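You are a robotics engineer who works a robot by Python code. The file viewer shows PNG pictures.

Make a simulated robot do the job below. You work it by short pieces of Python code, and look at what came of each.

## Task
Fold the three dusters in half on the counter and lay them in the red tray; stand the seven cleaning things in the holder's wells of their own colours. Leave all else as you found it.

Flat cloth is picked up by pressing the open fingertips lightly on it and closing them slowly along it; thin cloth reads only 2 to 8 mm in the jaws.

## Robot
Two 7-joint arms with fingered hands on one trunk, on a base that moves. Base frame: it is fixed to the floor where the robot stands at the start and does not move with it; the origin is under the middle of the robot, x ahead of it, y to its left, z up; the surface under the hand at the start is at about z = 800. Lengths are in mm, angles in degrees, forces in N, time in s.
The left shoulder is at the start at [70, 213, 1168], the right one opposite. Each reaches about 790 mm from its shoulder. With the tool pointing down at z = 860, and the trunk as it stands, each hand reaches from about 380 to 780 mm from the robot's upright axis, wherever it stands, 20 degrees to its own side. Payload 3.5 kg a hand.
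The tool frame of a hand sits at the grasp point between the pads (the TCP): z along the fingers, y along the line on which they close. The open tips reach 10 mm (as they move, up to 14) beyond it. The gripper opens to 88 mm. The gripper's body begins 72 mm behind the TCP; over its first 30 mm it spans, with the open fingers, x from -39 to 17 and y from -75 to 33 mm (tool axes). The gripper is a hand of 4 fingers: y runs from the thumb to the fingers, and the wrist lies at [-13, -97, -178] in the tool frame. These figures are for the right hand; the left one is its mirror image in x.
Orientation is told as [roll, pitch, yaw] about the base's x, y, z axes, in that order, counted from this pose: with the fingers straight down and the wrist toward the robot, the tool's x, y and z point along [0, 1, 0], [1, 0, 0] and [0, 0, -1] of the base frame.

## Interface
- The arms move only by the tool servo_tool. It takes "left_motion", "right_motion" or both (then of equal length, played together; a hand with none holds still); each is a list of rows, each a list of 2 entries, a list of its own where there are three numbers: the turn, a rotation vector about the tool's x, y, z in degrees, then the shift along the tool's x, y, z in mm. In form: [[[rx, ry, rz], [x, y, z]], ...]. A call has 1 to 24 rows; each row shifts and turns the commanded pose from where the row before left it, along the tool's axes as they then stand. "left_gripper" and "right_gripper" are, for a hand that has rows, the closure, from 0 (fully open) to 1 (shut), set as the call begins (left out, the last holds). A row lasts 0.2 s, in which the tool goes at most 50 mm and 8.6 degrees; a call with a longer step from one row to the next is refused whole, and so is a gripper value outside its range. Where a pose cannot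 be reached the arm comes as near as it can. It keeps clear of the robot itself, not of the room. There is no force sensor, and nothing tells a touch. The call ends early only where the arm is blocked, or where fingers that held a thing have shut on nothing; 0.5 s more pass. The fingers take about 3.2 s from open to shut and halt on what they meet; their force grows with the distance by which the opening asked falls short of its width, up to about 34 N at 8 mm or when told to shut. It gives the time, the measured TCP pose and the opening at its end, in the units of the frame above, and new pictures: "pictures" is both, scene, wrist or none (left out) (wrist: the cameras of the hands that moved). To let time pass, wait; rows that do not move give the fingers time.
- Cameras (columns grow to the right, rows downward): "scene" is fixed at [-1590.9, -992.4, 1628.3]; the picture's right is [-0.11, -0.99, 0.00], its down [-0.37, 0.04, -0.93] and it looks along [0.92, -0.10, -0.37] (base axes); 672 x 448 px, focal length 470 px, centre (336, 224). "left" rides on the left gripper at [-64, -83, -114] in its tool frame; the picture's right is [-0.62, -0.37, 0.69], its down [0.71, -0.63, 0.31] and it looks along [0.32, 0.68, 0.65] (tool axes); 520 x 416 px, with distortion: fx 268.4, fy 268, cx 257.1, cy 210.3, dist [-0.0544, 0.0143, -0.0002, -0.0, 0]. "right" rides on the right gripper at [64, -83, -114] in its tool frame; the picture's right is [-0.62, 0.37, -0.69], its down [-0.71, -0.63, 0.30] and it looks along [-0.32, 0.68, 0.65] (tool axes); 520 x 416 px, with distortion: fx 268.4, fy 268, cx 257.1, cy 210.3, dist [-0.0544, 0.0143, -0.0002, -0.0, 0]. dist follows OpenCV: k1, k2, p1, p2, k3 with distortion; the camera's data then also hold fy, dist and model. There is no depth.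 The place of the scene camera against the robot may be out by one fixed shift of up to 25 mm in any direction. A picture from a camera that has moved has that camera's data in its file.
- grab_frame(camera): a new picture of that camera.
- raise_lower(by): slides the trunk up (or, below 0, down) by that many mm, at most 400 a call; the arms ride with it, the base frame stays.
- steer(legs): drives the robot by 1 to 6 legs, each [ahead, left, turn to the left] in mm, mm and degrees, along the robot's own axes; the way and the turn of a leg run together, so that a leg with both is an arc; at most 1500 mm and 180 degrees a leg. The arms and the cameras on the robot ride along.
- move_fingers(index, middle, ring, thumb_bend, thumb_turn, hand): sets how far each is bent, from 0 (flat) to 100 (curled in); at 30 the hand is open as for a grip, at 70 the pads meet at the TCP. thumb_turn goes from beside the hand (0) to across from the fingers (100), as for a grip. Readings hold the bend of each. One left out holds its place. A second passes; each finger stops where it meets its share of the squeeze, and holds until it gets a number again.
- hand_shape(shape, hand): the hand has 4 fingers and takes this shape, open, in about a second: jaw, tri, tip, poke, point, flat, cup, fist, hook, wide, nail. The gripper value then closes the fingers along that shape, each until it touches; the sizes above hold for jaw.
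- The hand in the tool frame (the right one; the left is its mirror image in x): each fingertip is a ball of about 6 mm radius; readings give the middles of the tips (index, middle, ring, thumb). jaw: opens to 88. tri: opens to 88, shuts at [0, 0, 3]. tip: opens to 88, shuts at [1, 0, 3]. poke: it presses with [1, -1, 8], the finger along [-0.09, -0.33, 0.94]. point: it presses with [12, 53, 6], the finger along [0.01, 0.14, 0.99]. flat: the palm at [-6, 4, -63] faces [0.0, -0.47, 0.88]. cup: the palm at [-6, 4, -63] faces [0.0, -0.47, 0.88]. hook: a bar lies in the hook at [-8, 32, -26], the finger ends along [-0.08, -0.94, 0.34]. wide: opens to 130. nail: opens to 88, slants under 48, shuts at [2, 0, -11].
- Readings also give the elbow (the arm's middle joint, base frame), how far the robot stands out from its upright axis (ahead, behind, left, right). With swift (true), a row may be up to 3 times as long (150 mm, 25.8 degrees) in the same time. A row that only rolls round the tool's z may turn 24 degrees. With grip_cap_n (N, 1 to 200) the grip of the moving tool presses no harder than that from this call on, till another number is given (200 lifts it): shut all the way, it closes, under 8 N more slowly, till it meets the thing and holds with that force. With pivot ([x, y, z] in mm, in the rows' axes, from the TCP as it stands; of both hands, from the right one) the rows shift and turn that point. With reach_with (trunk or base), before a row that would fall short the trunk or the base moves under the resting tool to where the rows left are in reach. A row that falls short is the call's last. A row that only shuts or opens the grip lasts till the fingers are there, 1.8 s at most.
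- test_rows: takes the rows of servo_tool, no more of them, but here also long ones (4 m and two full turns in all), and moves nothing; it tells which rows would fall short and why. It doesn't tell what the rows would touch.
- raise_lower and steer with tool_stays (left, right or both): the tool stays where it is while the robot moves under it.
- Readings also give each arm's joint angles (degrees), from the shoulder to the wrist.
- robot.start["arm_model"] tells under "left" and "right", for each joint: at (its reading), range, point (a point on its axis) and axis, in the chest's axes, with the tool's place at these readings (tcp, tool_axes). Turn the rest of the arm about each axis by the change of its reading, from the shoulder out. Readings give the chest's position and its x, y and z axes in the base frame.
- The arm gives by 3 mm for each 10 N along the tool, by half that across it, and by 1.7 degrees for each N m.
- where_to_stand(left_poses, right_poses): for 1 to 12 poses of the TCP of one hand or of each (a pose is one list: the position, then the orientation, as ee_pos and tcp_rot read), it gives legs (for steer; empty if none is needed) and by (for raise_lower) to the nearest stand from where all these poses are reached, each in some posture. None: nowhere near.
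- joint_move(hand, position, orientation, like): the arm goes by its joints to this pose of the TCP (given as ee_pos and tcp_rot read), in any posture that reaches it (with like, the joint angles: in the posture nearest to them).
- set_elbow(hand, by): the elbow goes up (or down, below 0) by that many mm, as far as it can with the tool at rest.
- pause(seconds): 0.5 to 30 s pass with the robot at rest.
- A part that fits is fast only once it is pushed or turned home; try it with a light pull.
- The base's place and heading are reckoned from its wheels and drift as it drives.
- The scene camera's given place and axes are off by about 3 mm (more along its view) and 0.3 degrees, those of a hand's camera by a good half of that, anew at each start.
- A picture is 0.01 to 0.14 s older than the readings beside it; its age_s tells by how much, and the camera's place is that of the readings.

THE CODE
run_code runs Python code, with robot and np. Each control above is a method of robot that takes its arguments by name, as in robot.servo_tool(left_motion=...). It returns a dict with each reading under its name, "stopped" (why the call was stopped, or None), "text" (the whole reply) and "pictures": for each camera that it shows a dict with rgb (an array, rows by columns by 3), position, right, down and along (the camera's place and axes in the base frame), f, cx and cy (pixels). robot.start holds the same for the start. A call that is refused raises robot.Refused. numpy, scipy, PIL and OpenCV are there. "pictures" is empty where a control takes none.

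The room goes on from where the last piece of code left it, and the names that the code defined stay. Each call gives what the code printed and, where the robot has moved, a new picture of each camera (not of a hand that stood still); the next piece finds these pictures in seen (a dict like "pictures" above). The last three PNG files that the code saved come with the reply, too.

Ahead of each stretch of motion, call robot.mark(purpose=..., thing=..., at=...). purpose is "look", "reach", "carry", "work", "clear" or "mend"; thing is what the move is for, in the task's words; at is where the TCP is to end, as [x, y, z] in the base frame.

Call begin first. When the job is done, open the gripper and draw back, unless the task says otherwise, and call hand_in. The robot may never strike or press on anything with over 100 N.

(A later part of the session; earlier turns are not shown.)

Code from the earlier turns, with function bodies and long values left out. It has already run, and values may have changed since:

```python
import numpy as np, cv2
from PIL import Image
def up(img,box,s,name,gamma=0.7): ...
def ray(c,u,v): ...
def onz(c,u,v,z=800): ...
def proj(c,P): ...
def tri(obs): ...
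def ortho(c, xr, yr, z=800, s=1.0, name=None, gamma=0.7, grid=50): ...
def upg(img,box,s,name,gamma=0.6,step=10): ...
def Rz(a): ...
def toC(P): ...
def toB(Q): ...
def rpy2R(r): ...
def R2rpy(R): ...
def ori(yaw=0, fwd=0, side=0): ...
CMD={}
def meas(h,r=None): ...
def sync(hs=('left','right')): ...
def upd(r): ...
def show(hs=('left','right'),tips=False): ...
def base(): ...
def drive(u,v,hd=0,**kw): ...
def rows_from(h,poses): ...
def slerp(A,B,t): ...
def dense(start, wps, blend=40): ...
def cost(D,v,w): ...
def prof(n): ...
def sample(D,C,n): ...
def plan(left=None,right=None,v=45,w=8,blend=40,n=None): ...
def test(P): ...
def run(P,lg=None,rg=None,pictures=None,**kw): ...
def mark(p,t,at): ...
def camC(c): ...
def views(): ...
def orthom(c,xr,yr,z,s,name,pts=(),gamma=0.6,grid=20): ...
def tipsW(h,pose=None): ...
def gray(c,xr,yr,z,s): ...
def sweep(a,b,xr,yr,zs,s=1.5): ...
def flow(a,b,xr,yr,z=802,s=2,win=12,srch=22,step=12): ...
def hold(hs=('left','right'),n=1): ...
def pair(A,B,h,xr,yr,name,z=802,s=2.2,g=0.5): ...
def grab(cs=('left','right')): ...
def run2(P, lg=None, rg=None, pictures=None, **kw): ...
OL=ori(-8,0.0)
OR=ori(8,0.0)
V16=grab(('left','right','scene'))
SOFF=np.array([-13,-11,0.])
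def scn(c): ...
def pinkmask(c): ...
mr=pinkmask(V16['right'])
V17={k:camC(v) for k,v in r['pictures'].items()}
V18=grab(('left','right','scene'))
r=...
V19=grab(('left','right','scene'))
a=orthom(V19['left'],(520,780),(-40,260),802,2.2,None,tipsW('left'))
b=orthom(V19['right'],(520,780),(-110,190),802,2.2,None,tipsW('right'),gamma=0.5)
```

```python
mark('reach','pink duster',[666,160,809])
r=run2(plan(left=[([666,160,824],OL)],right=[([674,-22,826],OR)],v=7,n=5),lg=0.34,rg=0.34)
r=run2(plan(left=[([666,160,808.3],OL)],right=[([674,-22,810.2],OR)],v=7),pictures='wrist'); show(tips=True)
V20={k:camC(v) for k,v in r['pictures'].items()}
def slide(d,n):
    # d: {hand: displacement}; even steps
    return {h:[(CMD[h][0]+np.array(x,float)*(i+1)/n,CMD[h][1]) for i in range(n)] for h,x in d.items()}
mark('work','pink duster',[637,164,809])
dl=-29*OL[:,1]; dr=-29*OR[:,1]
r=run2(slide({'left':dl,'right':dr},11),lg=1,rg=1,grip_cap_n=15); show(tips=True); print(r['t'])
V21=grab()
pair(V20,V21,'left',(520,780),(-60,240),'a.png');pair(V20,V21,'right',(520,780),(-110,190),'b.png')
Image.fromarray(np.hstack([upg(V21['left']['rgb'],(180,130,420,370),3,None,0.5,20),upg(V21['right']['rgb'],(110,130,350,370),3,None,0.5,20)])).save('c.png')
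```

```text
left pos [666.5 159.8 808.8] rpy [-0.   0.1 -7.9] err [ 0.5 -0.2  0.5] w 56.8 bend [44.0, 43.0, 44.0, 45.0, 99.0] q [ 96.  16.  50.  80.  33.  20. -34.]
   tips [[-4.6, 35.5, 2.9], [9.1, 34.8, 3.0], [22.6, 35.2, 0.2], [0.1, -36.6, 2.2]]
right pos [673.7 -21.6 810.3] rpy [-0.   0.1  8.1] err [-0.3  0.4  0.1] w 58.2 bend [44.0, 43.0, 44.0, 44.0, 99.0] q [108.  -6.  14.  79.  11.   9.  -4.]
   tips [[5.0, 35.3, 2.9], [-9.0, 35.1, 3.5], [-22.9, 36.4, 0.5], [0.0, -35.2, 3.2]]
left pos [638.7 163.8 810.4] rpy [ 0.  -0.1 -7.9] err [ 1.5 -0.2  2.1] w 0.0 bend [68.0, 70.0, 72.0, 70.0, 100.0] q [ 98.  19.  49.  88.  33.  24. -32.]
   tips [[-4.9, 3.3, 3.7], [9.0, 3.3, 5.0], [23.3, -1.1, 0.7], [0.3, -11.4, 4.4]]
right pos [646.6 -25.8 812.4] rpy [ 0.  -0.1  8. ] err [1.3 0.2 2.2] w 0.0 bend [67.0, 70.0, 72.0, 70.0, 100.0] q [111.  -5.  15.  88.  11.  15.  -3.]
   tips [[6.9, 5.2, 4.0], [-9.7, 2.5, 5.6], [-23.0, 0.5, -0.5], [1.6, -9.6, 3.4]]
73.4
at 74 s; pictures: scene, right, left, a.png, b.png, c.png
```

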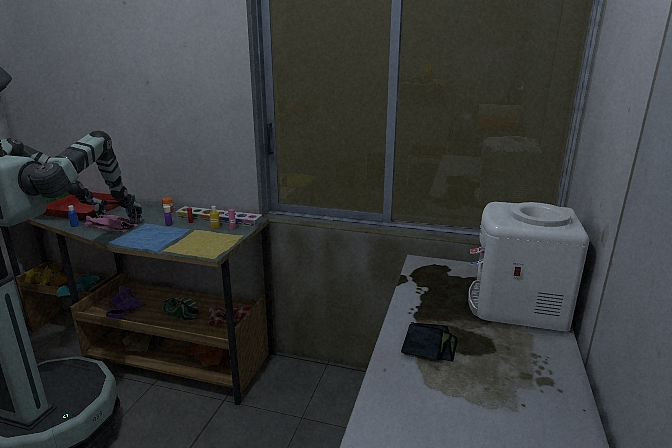

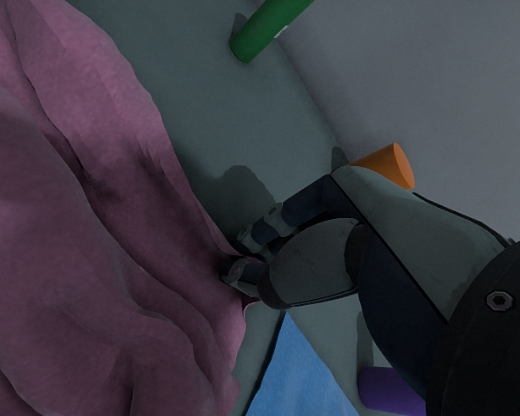

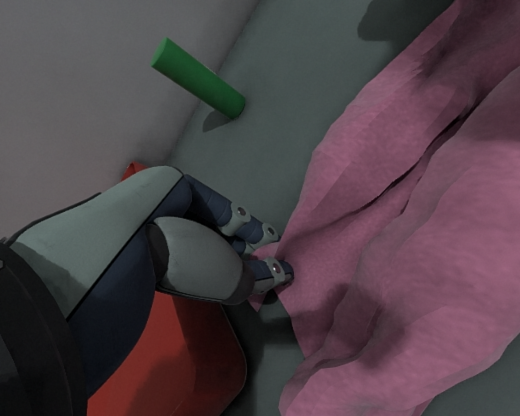

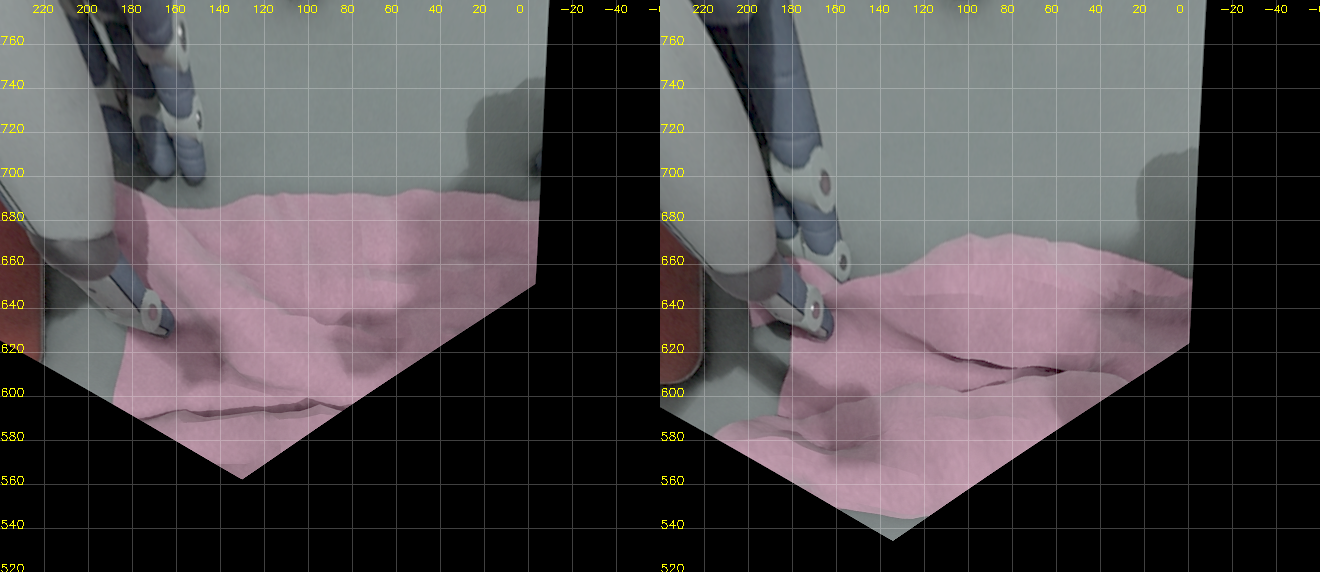

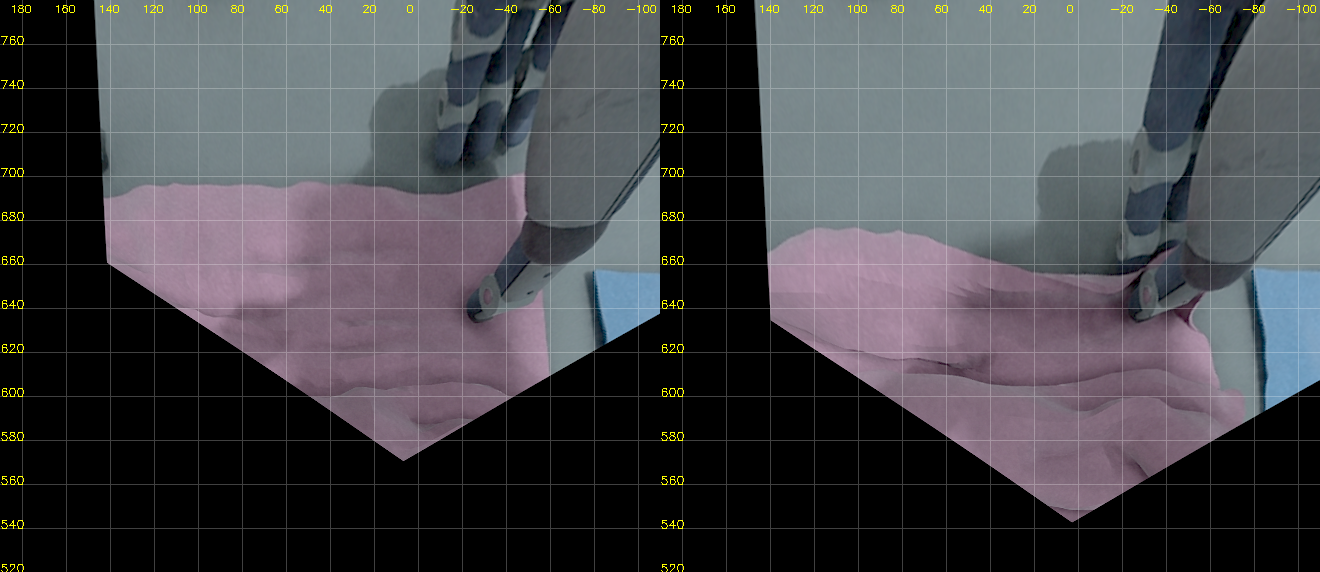

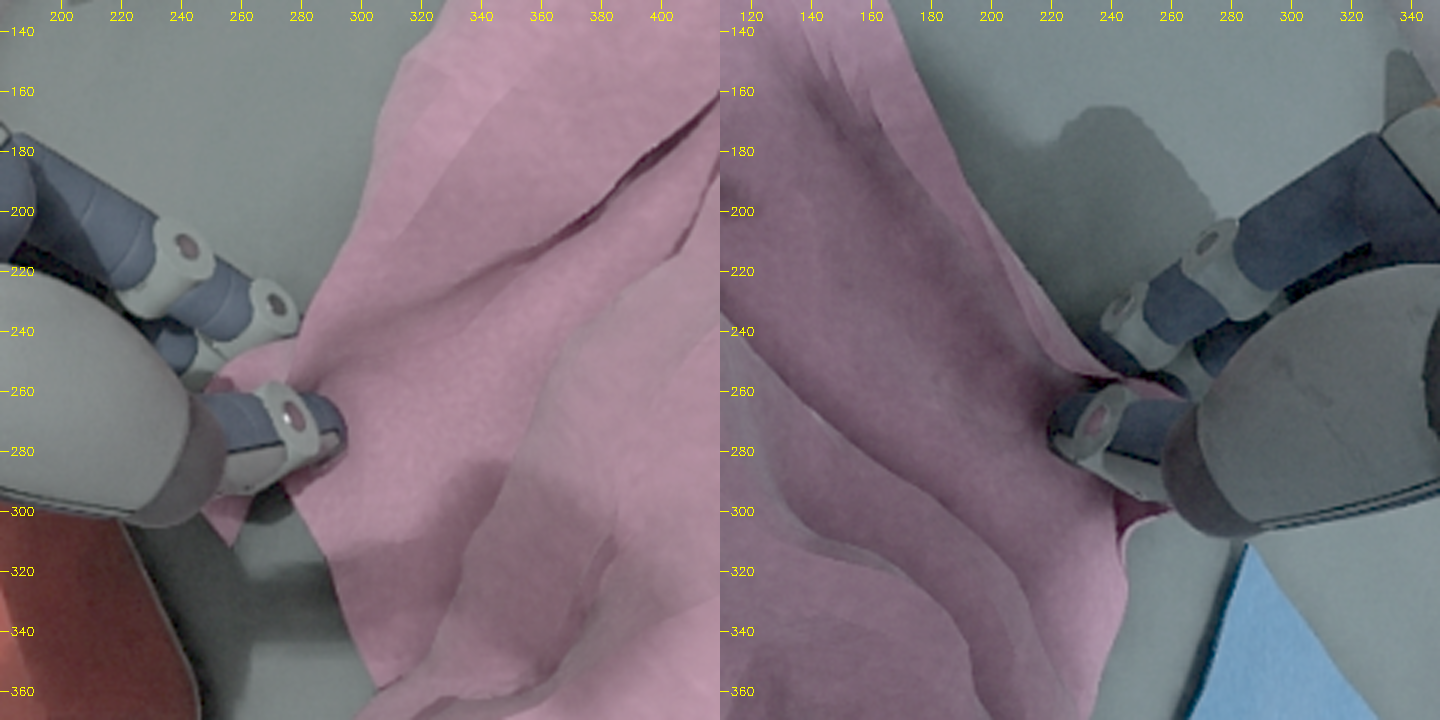

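```python
OL3=ori(-3);OR3=ori(5)
mark('work','pink duster',[672,156,950])
r=run2(plan(left=[([642,162,870],OL),([672,156,950],OL3)],right=[([646,-28,875],OR),([672,-33,960],OR3)],v=22,blend=30)); show(tips=True)
V22=grab(('left','right','scene'))
upg(V22['scene']['rgb'],(60,170,170,245),10,'c.png')
```

```text
left pos [672.8 155.5 950.3] rpy [-0.2  0.1 -3. ] err [ 0.8 -0.5  0.3] w 0.0 bend [68.0, 71.0, 72.0, 70.0, 100.0] q [113.  17.  57.  86.  50.  10. -24.]
   tips [[-4.8, 3.6, 4.5], [8.9, 1.5, 4.0], [23.7, -1.2, -0.4], [1.4, -8.2, 2.0]]
right pos [672.5 -32.7 960. ] rpy [-0.2  0.1  5.1] err [0.5 0.3 0. ] w 0.0 bend [69.0, 71.0, 72.0, 68.0, 100.0] q [131.  -3.  18.  91.  15.  -3.  -1.]
   tips [[4.8, 3.1, 3.8], [-9.6, 2.3, 4.1], [-23.2, -1.1, -0.4], [-0.1, -7.6, 1.3]]
at 76 s; pictures: scene, right, left, c.png
```

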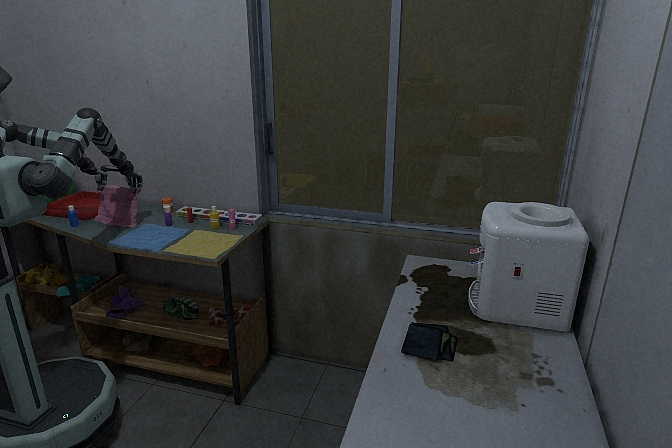

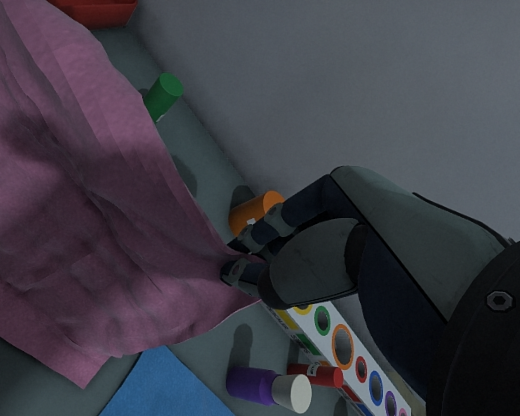

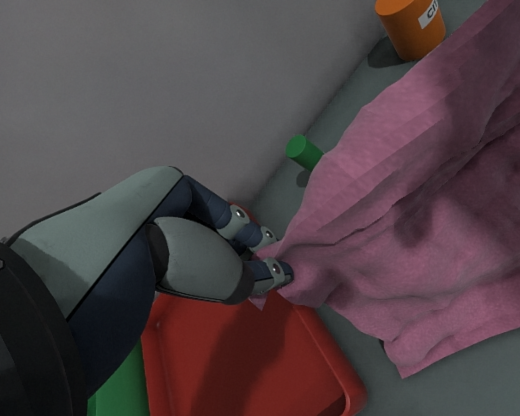

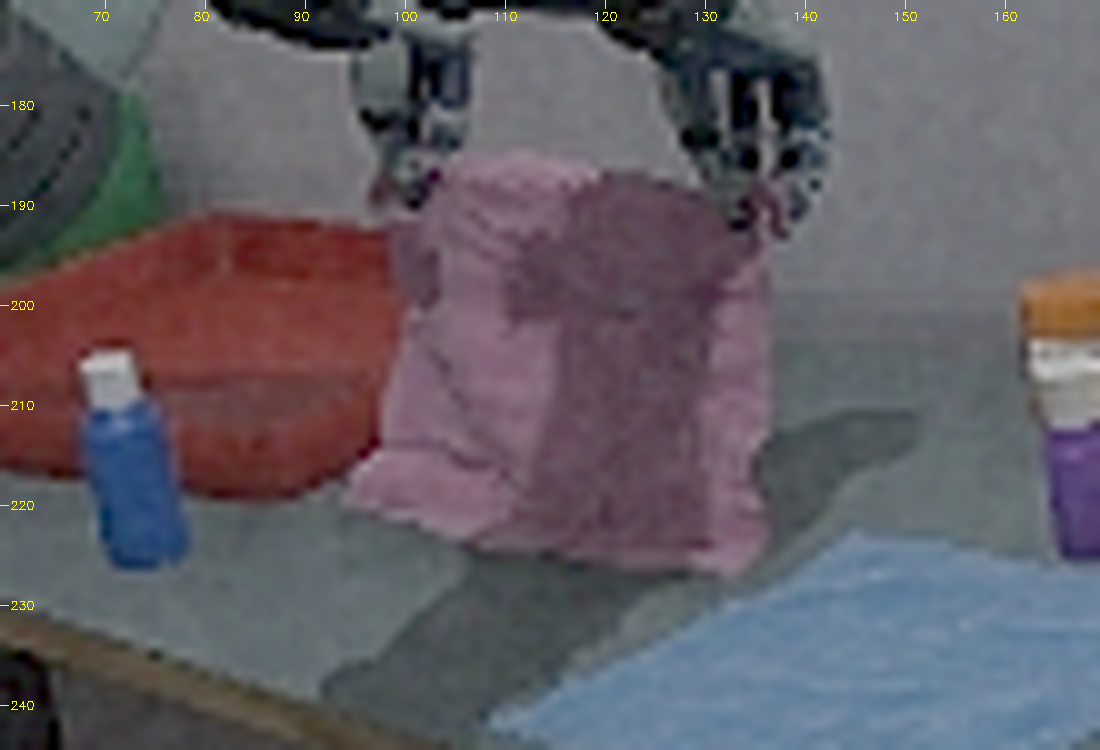

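```python
print(onz(V22['left'],402,378,803),onz(V22['left'],515,338,803),onz(V22['right'],83,390,803),onz(V22['right'],3,340,803))
print(onz(scn(V22['scene']),93.5,220,803),onz(scn(V22['scene']),132.5,227,803))
upg(V22['left']['rgb'],(130,0,520,416),2.4,'a.png',0.55,20);upg(V22['right']['rgb'],(0,0,390,416),2.4,'b.png',0.45,20)
```

```text
[606.  188.6 803. ] [586.1 105.8 803. ] [590.9 -59.7 803. ] [585.4   9.5 803. ]
[614.3 184.5 803. ] [590.  -57.5 803. ]
at 76 s; pictures: a.png, b.png
```

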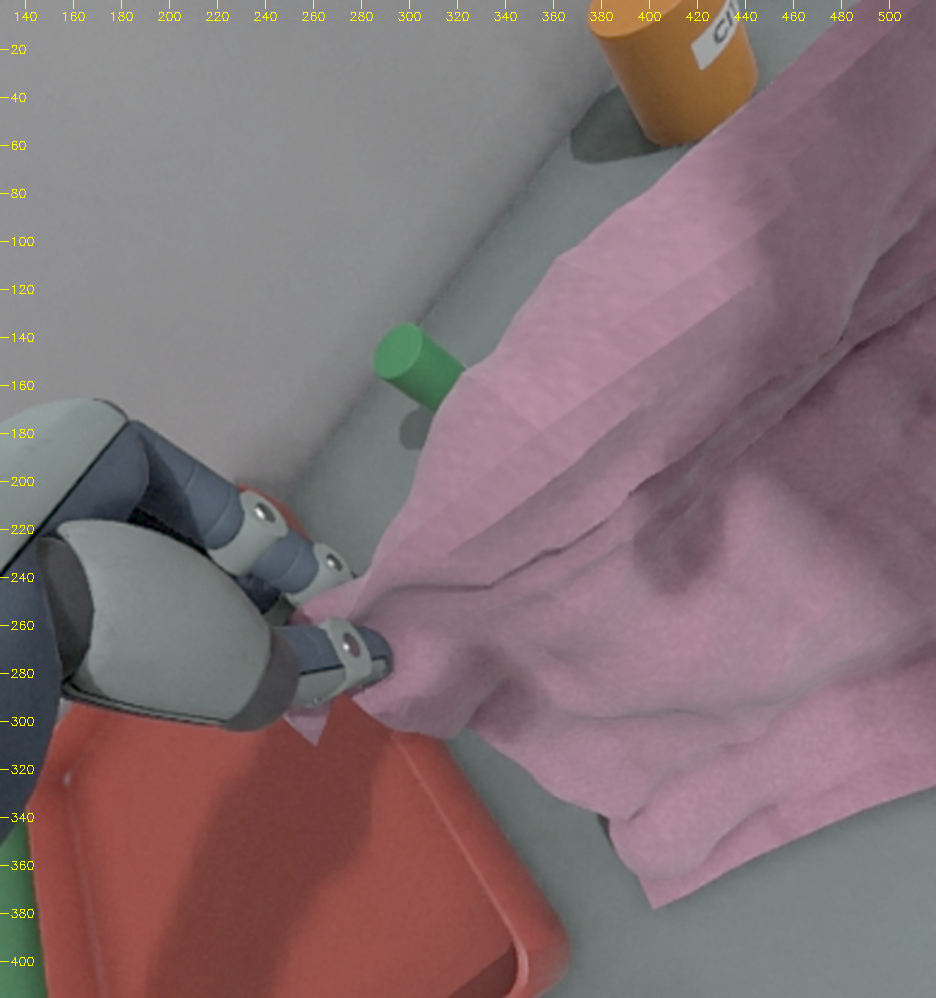

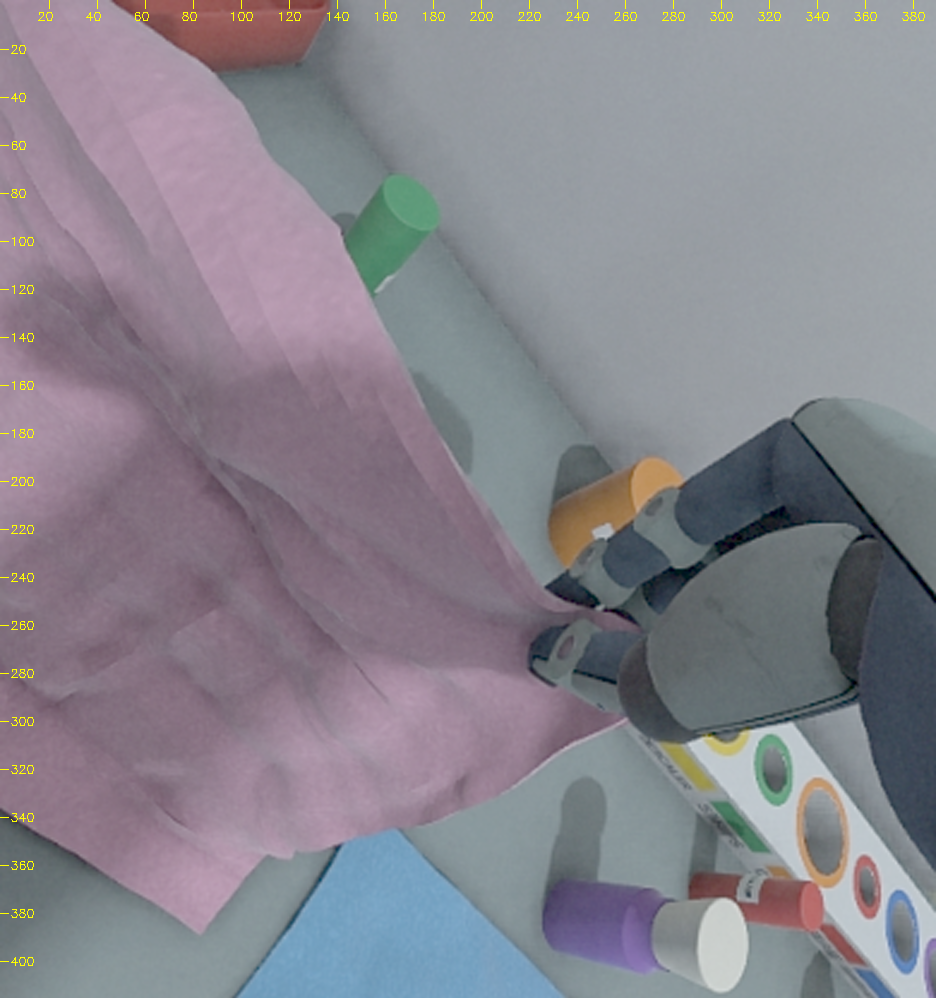

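```python
mark('work','pink duster',[660,160,832])
P=plan(left=[([722,158,900],ori(-3)),([742,160,862],ori(-3)),([705,160,862],ori(-3,12)),([662,160,834],ori(-3,25))],
       right=[([716,-31,908],ori(5)),([734,-29,870],ori(5)),([694,-29,868],ori(5,12)),([648,-29,836],ori(5,25))],v=18,w=5,blend=20)
t=test(P)
r=run2(P); show(tips=True)
V23=grab(('left','right','scene'))
upg(V23['scene']['rgb'],(60,180,170,245),10,'c.png')
a=orthom(V23['left'],(520,780),(-40,260),803,2.2,None);b=orthom(V23['right'],(520,780),(-110,190),803,2.2,None,gamma=0.5)
Image.fromarray(np.hstack([a,b])).save('a.png')
```

```text
13 rows: every row is in reach
left fingertips at the last pose, as now bent (base frame): [[676.0, -112.0, 832.0], [680.0, -99.0, 831.0], [682.0, -85.0, 834.0], [668.0, -102.0, 828.0]]
right fingertips at the last pose, as now bent (base frame): [[595.0, -271.0, 834.0], [588.0, -285.0, 833.0], [580.0, -296.0, 835.0], [582.0, -273.0, 830.0]]
left pos [662.5 160.3 834.4] rpy [ -0.1 -24.7  -2.7] err [0.5 0.3 0.4] w 0.0 bend [68.0, 71.0, 72.0, 70.0, 100.0] q [ 97.  18.  41.  96.  16.  56. -31.]
   tips [[-4.8, 3.6, 4.5], [8.9, 1.8, 3.8], [23.4, -2.2, 0.0], [1.4, -8.2, 2.0]]
right pos [648.3 -28.7 835.5] rpy [ -0.1 -24.8   5.2] err [ 0.3  0.3 -0.5] w 0.0 bend [68.0, 70.0, 72.0, 69.0, 100.0] q [109.  -6.  16. 100.  18.  53.   6.]
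   tips [[4.8, 3.1, 3.8], [-9.6, 2.3, 4.1], [-23.2, -1.1, -0.4], [-0.1, -7.6, 1.3]]
at 79 s; pictures: scene, right, left, c.png, a.png
```

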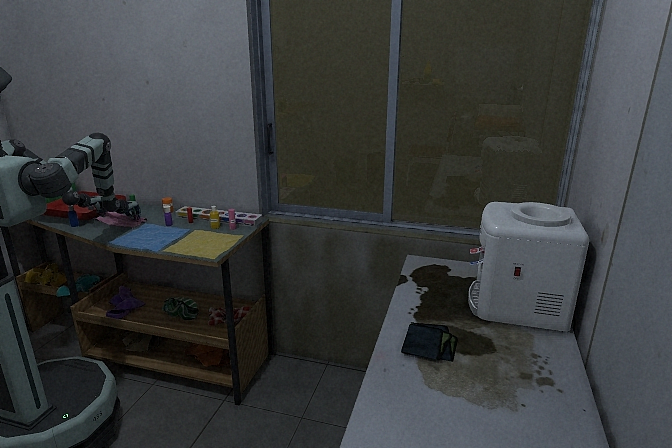

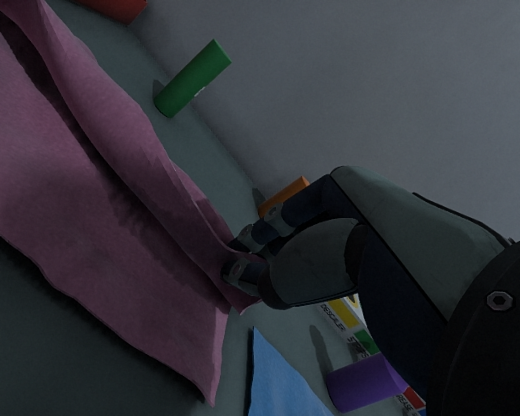

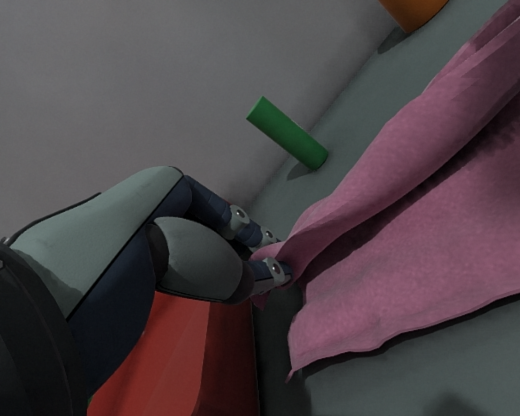

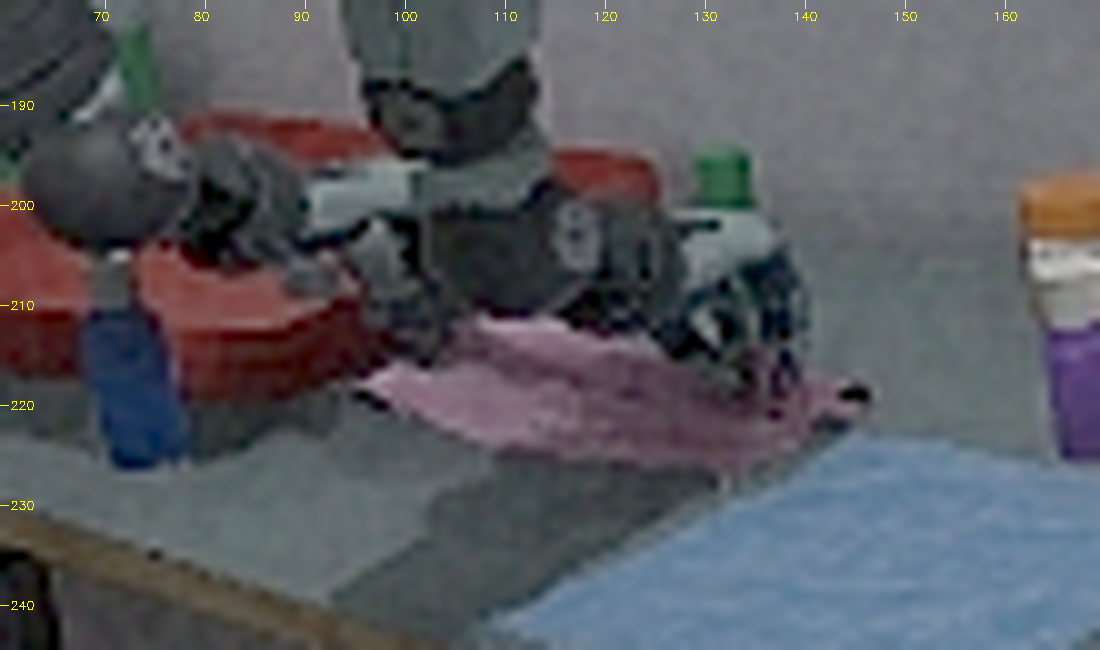

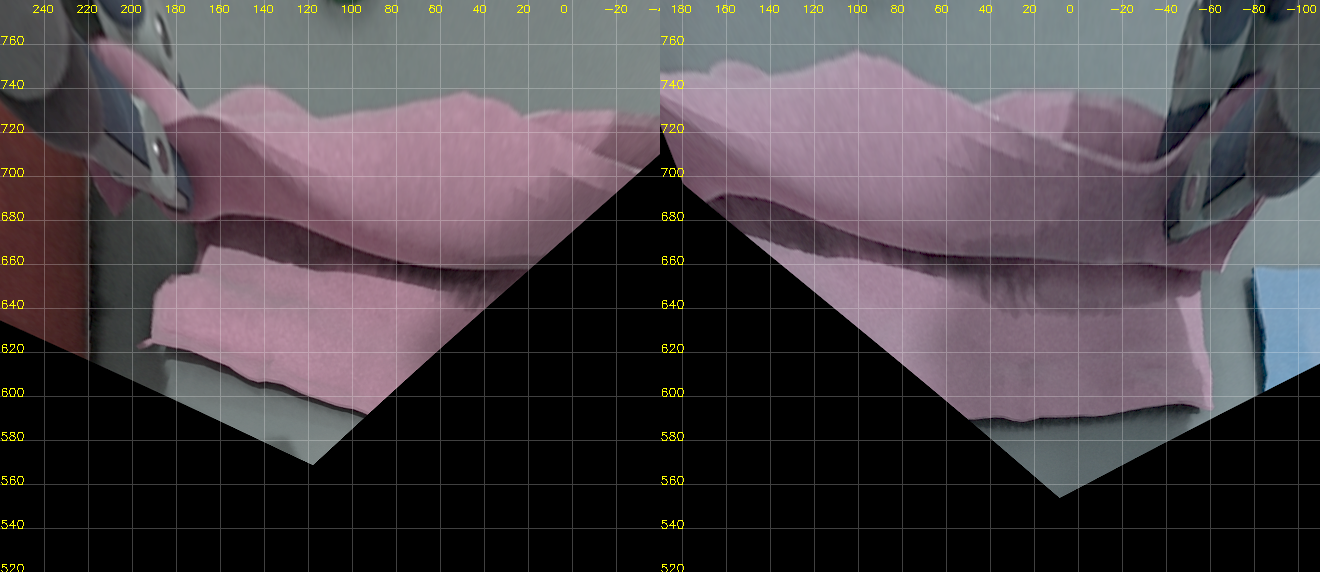

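```python
mark('clear','pink duster',[655,160,838])
r=run2(slide({'left':[-8,0,4],'right':[-4,0,4]},6),lg=0.55,rg=0.55); show(tips=True)
V24=grab(('left','right','scene'))
upg(V24['scene']['rgb'],(60,180,170,245),10,'c.png')
```

```text
left pos [654.1 159.3 838.3] rpy [  0.1 -24.9  -3. ] err [ 0.1 -0.7  0.3] w 38.8 bend [52.0, 52.0, 53.0, 53.0, 100.0] q [ 98.  19.  41.  99.  17.  58. -30.]
   tips [[-4.4, 26.8, 3.2], [9.1, 25.7, 2.7], [22.7, 25.7, -0.3], [-0.1, -26.8, 3.6]]
right pos [644.5 -29.2 840.1] rpy [ -0.1 -24.8   5.2] err [ 0.5 -0.2  0.1] w 39.0 bend [52.0, 52.0, 52.0, 53.0, 100.0] q [110.  -6.  16. 101.  19.  53.   6.]
   tips [[4.5, 25.7, 2.5], [-10.5, 26.8, 3.3], [-23.1, 25.9, 0.0], [-0.7, -26.9, 2.8]]
at 81 s; pictures: scene, right, left, c.png
```

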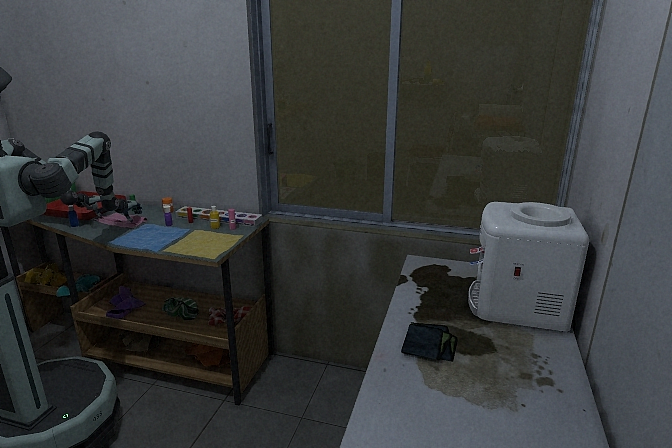

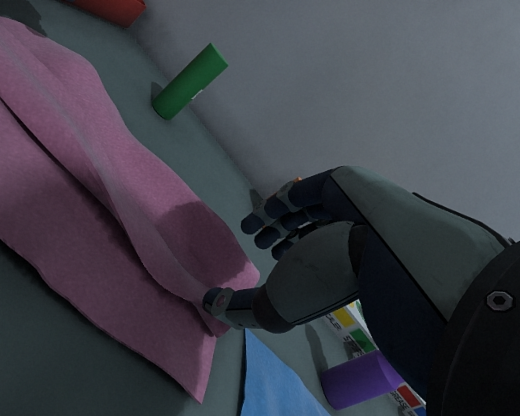

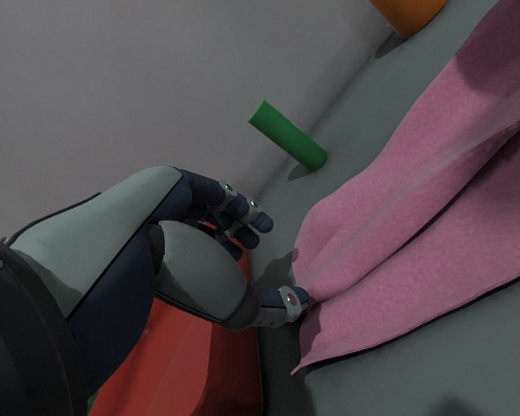

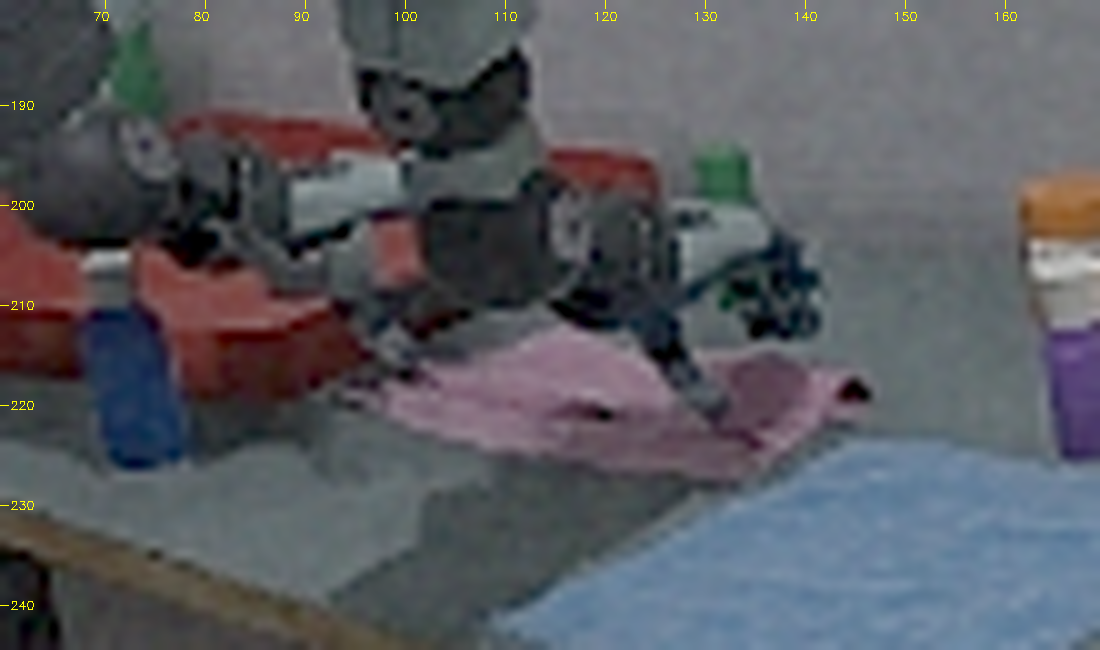

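```python
upg(V24['left']['rgb'],(200,0,520,416),2.4,'a.png',0.55,20);upg(V24['right']['rgb'],(0,0,330,416),2.4,'b.png',0.45,20)
a=orthom(V24['left'],(560,780),(-40,240),815,2.3,None);b=orthom(V24['right'],(560,780),(-100,180),815,2.3,None,gamma=0.5)
Image.fromarray(np.hstack([a,b])).save('c.png')
print(V24['left']['position'],V24['right']['position'])
```

```text
[527.  102.3 908.2] [516.2  23.5 909.3]
at 81 s; pictures: a.png, b.png, c.png
```

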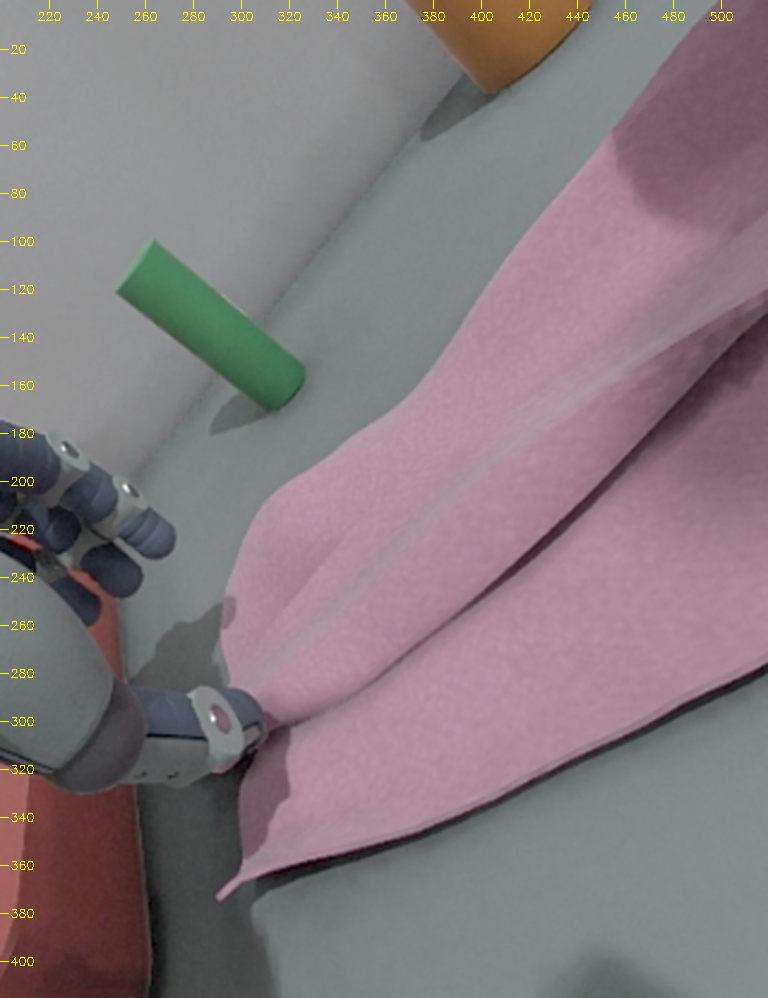

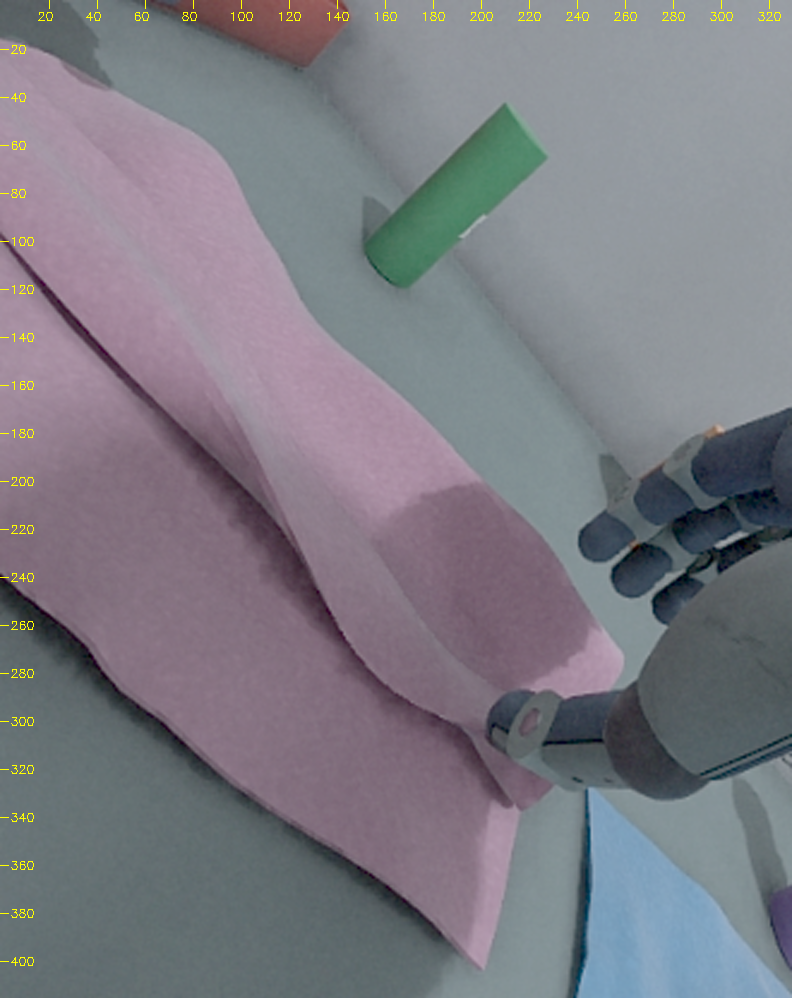

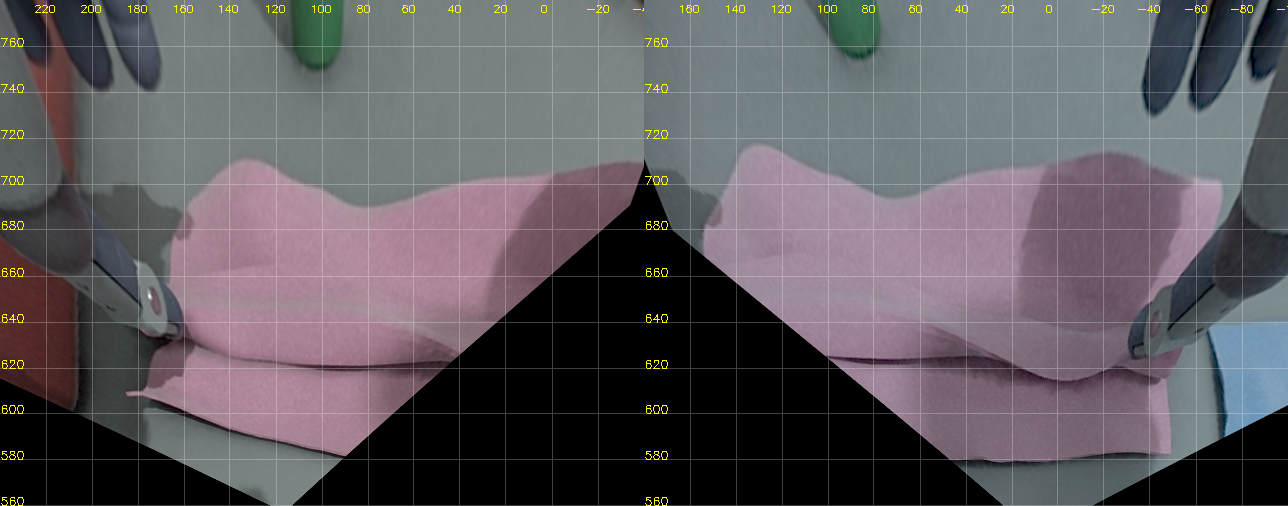

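```python
mark('clear','pink duster',[670,158,880])
r=run2(plan(left=[([652,159,860],ori(-4,18)),([680,156,885],ori(-8,0))],right=[([642,-29,862],ori(5,18)),([680,-24,885],ori(8,0))],v=18,w=6,blend=15)); show()
V25=grab(('left','right','scene'))
upg(V25['scene']['rgb'],(80,195,160,240),14,'c.png')
a=orthom(V25['left'],(560,780),(-60,220),808,2.3,None);b=orthom(V25['right'],(560,780),(-100,180),808,2.3,None,gamma=0.5)
Image.fromarray(np.hstack([a,b])).save('a.png')
```

```text
left pos [680.8 155.5 886. ] rpy [-0.2  0.2 -8. ] err [ 0.8 -0.5  1. ] w 38.8 bend [52.0, 52.0, 53.0, 53.0, 100.0] q [104.  18.  55.  82.  41.  13. -33.]
right pos [680.7 -24.  885. ] rpy [-0.1  0.1  8.1] err [ 0.7 -0.   0. ] w 39.0 bend [52.0, 52.0, 52.0, 53.0, 100.0] q [119.  -4.  16.  85.  12.   3.  -4.]
at 83 s; pictures: scene, right, left, c.png, a.png
```

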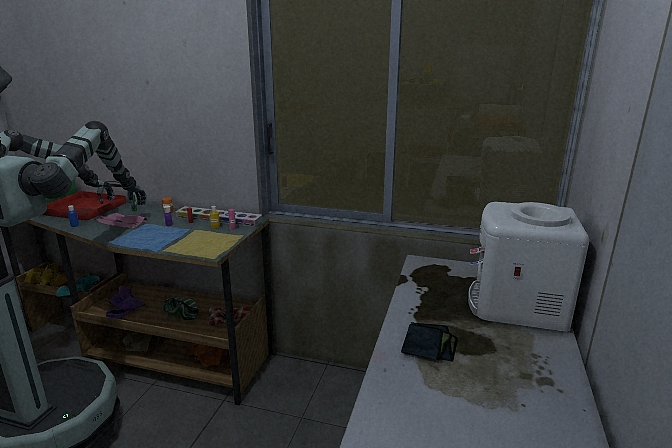

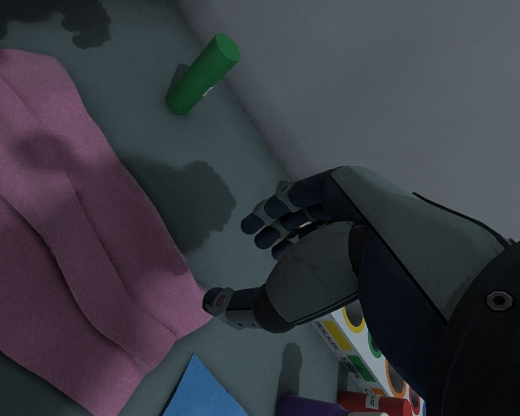

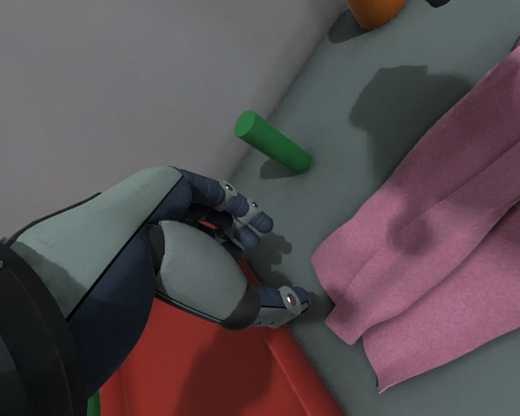

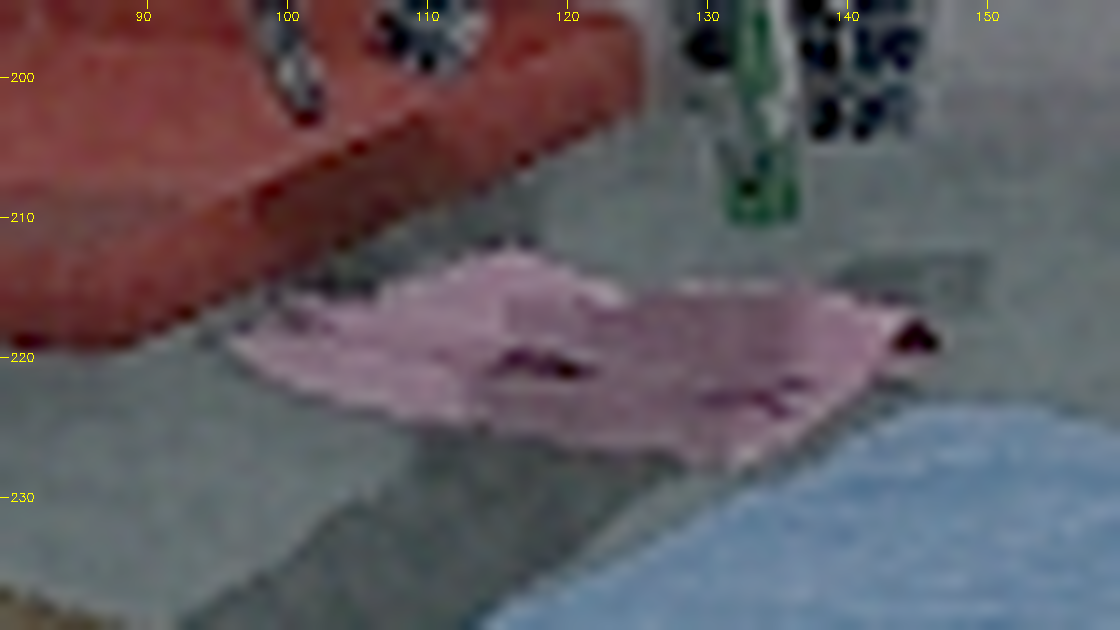

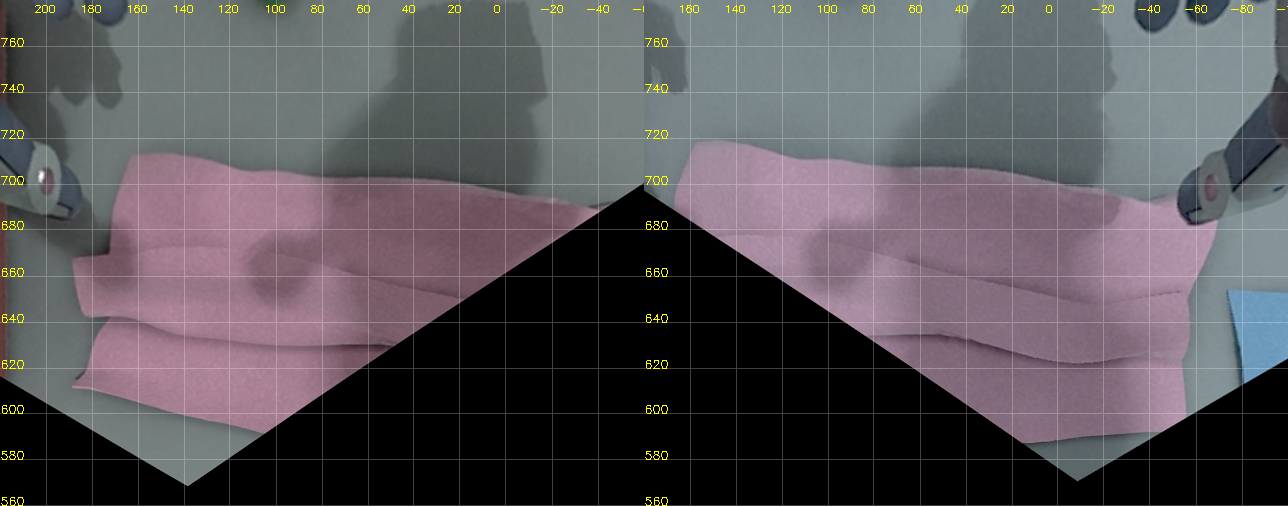

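```python
OLp=ori(-6,-1);ORp=ori(8,-1)
mark('mend','pink duster',[709,138,809])
r=run2(plan(left=[([709,138,840],OLp),([709,138,808.6],OLp)],right=[([689,-40,840],ORp),([689,-40,810.4],ORp)],v=16,blend=15),pictures='wrist'); show(tips=True)
V26={k:camC(v) for k,v in r['pictures'].items()}
def flat(Rm):
    y=Rm[:,1].copy(); y[2]=0; return y/np.linalg.norm(y)
r=run2(slide({'left':-19*flat(OLp),'right':-19*flat(ORp)},7),lg=1,rg=1,grip_cap_n=15); show(tips=True); print(r['t'])
V27=grab()
pair(V26,V27,'left',(560,780),(-60,220),'a.png',805);pair(V26,V27,'right',(560,780),(-110,170),'b.png',805)
Image.fromarray(np.hstack([upg(V27['left']['rgb'],(180,130,420,370),3,None,0.5,20),upg(V27['right']['rgb'],(110,130,350,370),3,None,0.5,20)])).save('c.png')
```

```text
left pos [710.  137.5 808.8] rpy [ 0.2  0.7 -6.2] err [ 1.  -0.5  0.2] w 38.8 bend [52.0, 52.0, 53.0, 53.0, 100.0] q [ 92.   7.  51.  61.  34.  10. -35.]
   tips [[-4.4, 26.8, 3.2], [9.1, 25.7, 2.7], [22.7, 25.7, -0.3], [-0.1, -26.8, 3.6]]
right pos [689.8 -40.  811.2] rpy [-0.2  0.8  8. ] err [0.8 0.  0.8] w 39.2 bend [52.0, 52.0, 52.0, 53.0, 100.0] q [106.  -4.  13.  75.   9.   5.  -7.]
   tips [[4.5, 25.7, 2.5], [-10.5, 26.8, 3.3], [-23.1, 25.9, 0.0], [-0.7, -26.9, 2.8]]
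left pos [691.6 139.6 810.3] rpy [ 0.1  0.9 -6.1] err [ 1.5 -0.4  1.7] w 0.0 bend [67.0, 70.0, 70.0, 70.0, 100.0] q [ 94.  10.  51.  69.  35.  14. -33.]
   tips [[-5.4, 5.8, 3.9], [9.6, 3.6, 3.4], [23.9, 7.9, -0.2], [0.8, -7.7, 3.6]]
right pos [671.6 -42.  812.7] rpy [-0.2  0.6  8. ] err [1.4 0.7 2.3] w 0.0 bend [70.0, 69.0, 70.0, 69.0, 100.0] q [109.  -3.  13.  81.   9.   9.  -6.]
   tips [[4.7, 3.9, 4.5], [-10.0, 6.0, 6.0], [-22.8, 7.1, 0.2], [1.1, -9.5, 3.1]]
86.2
at 87 s; pictures: scene, right, left, a.png, b.png, c.png
```

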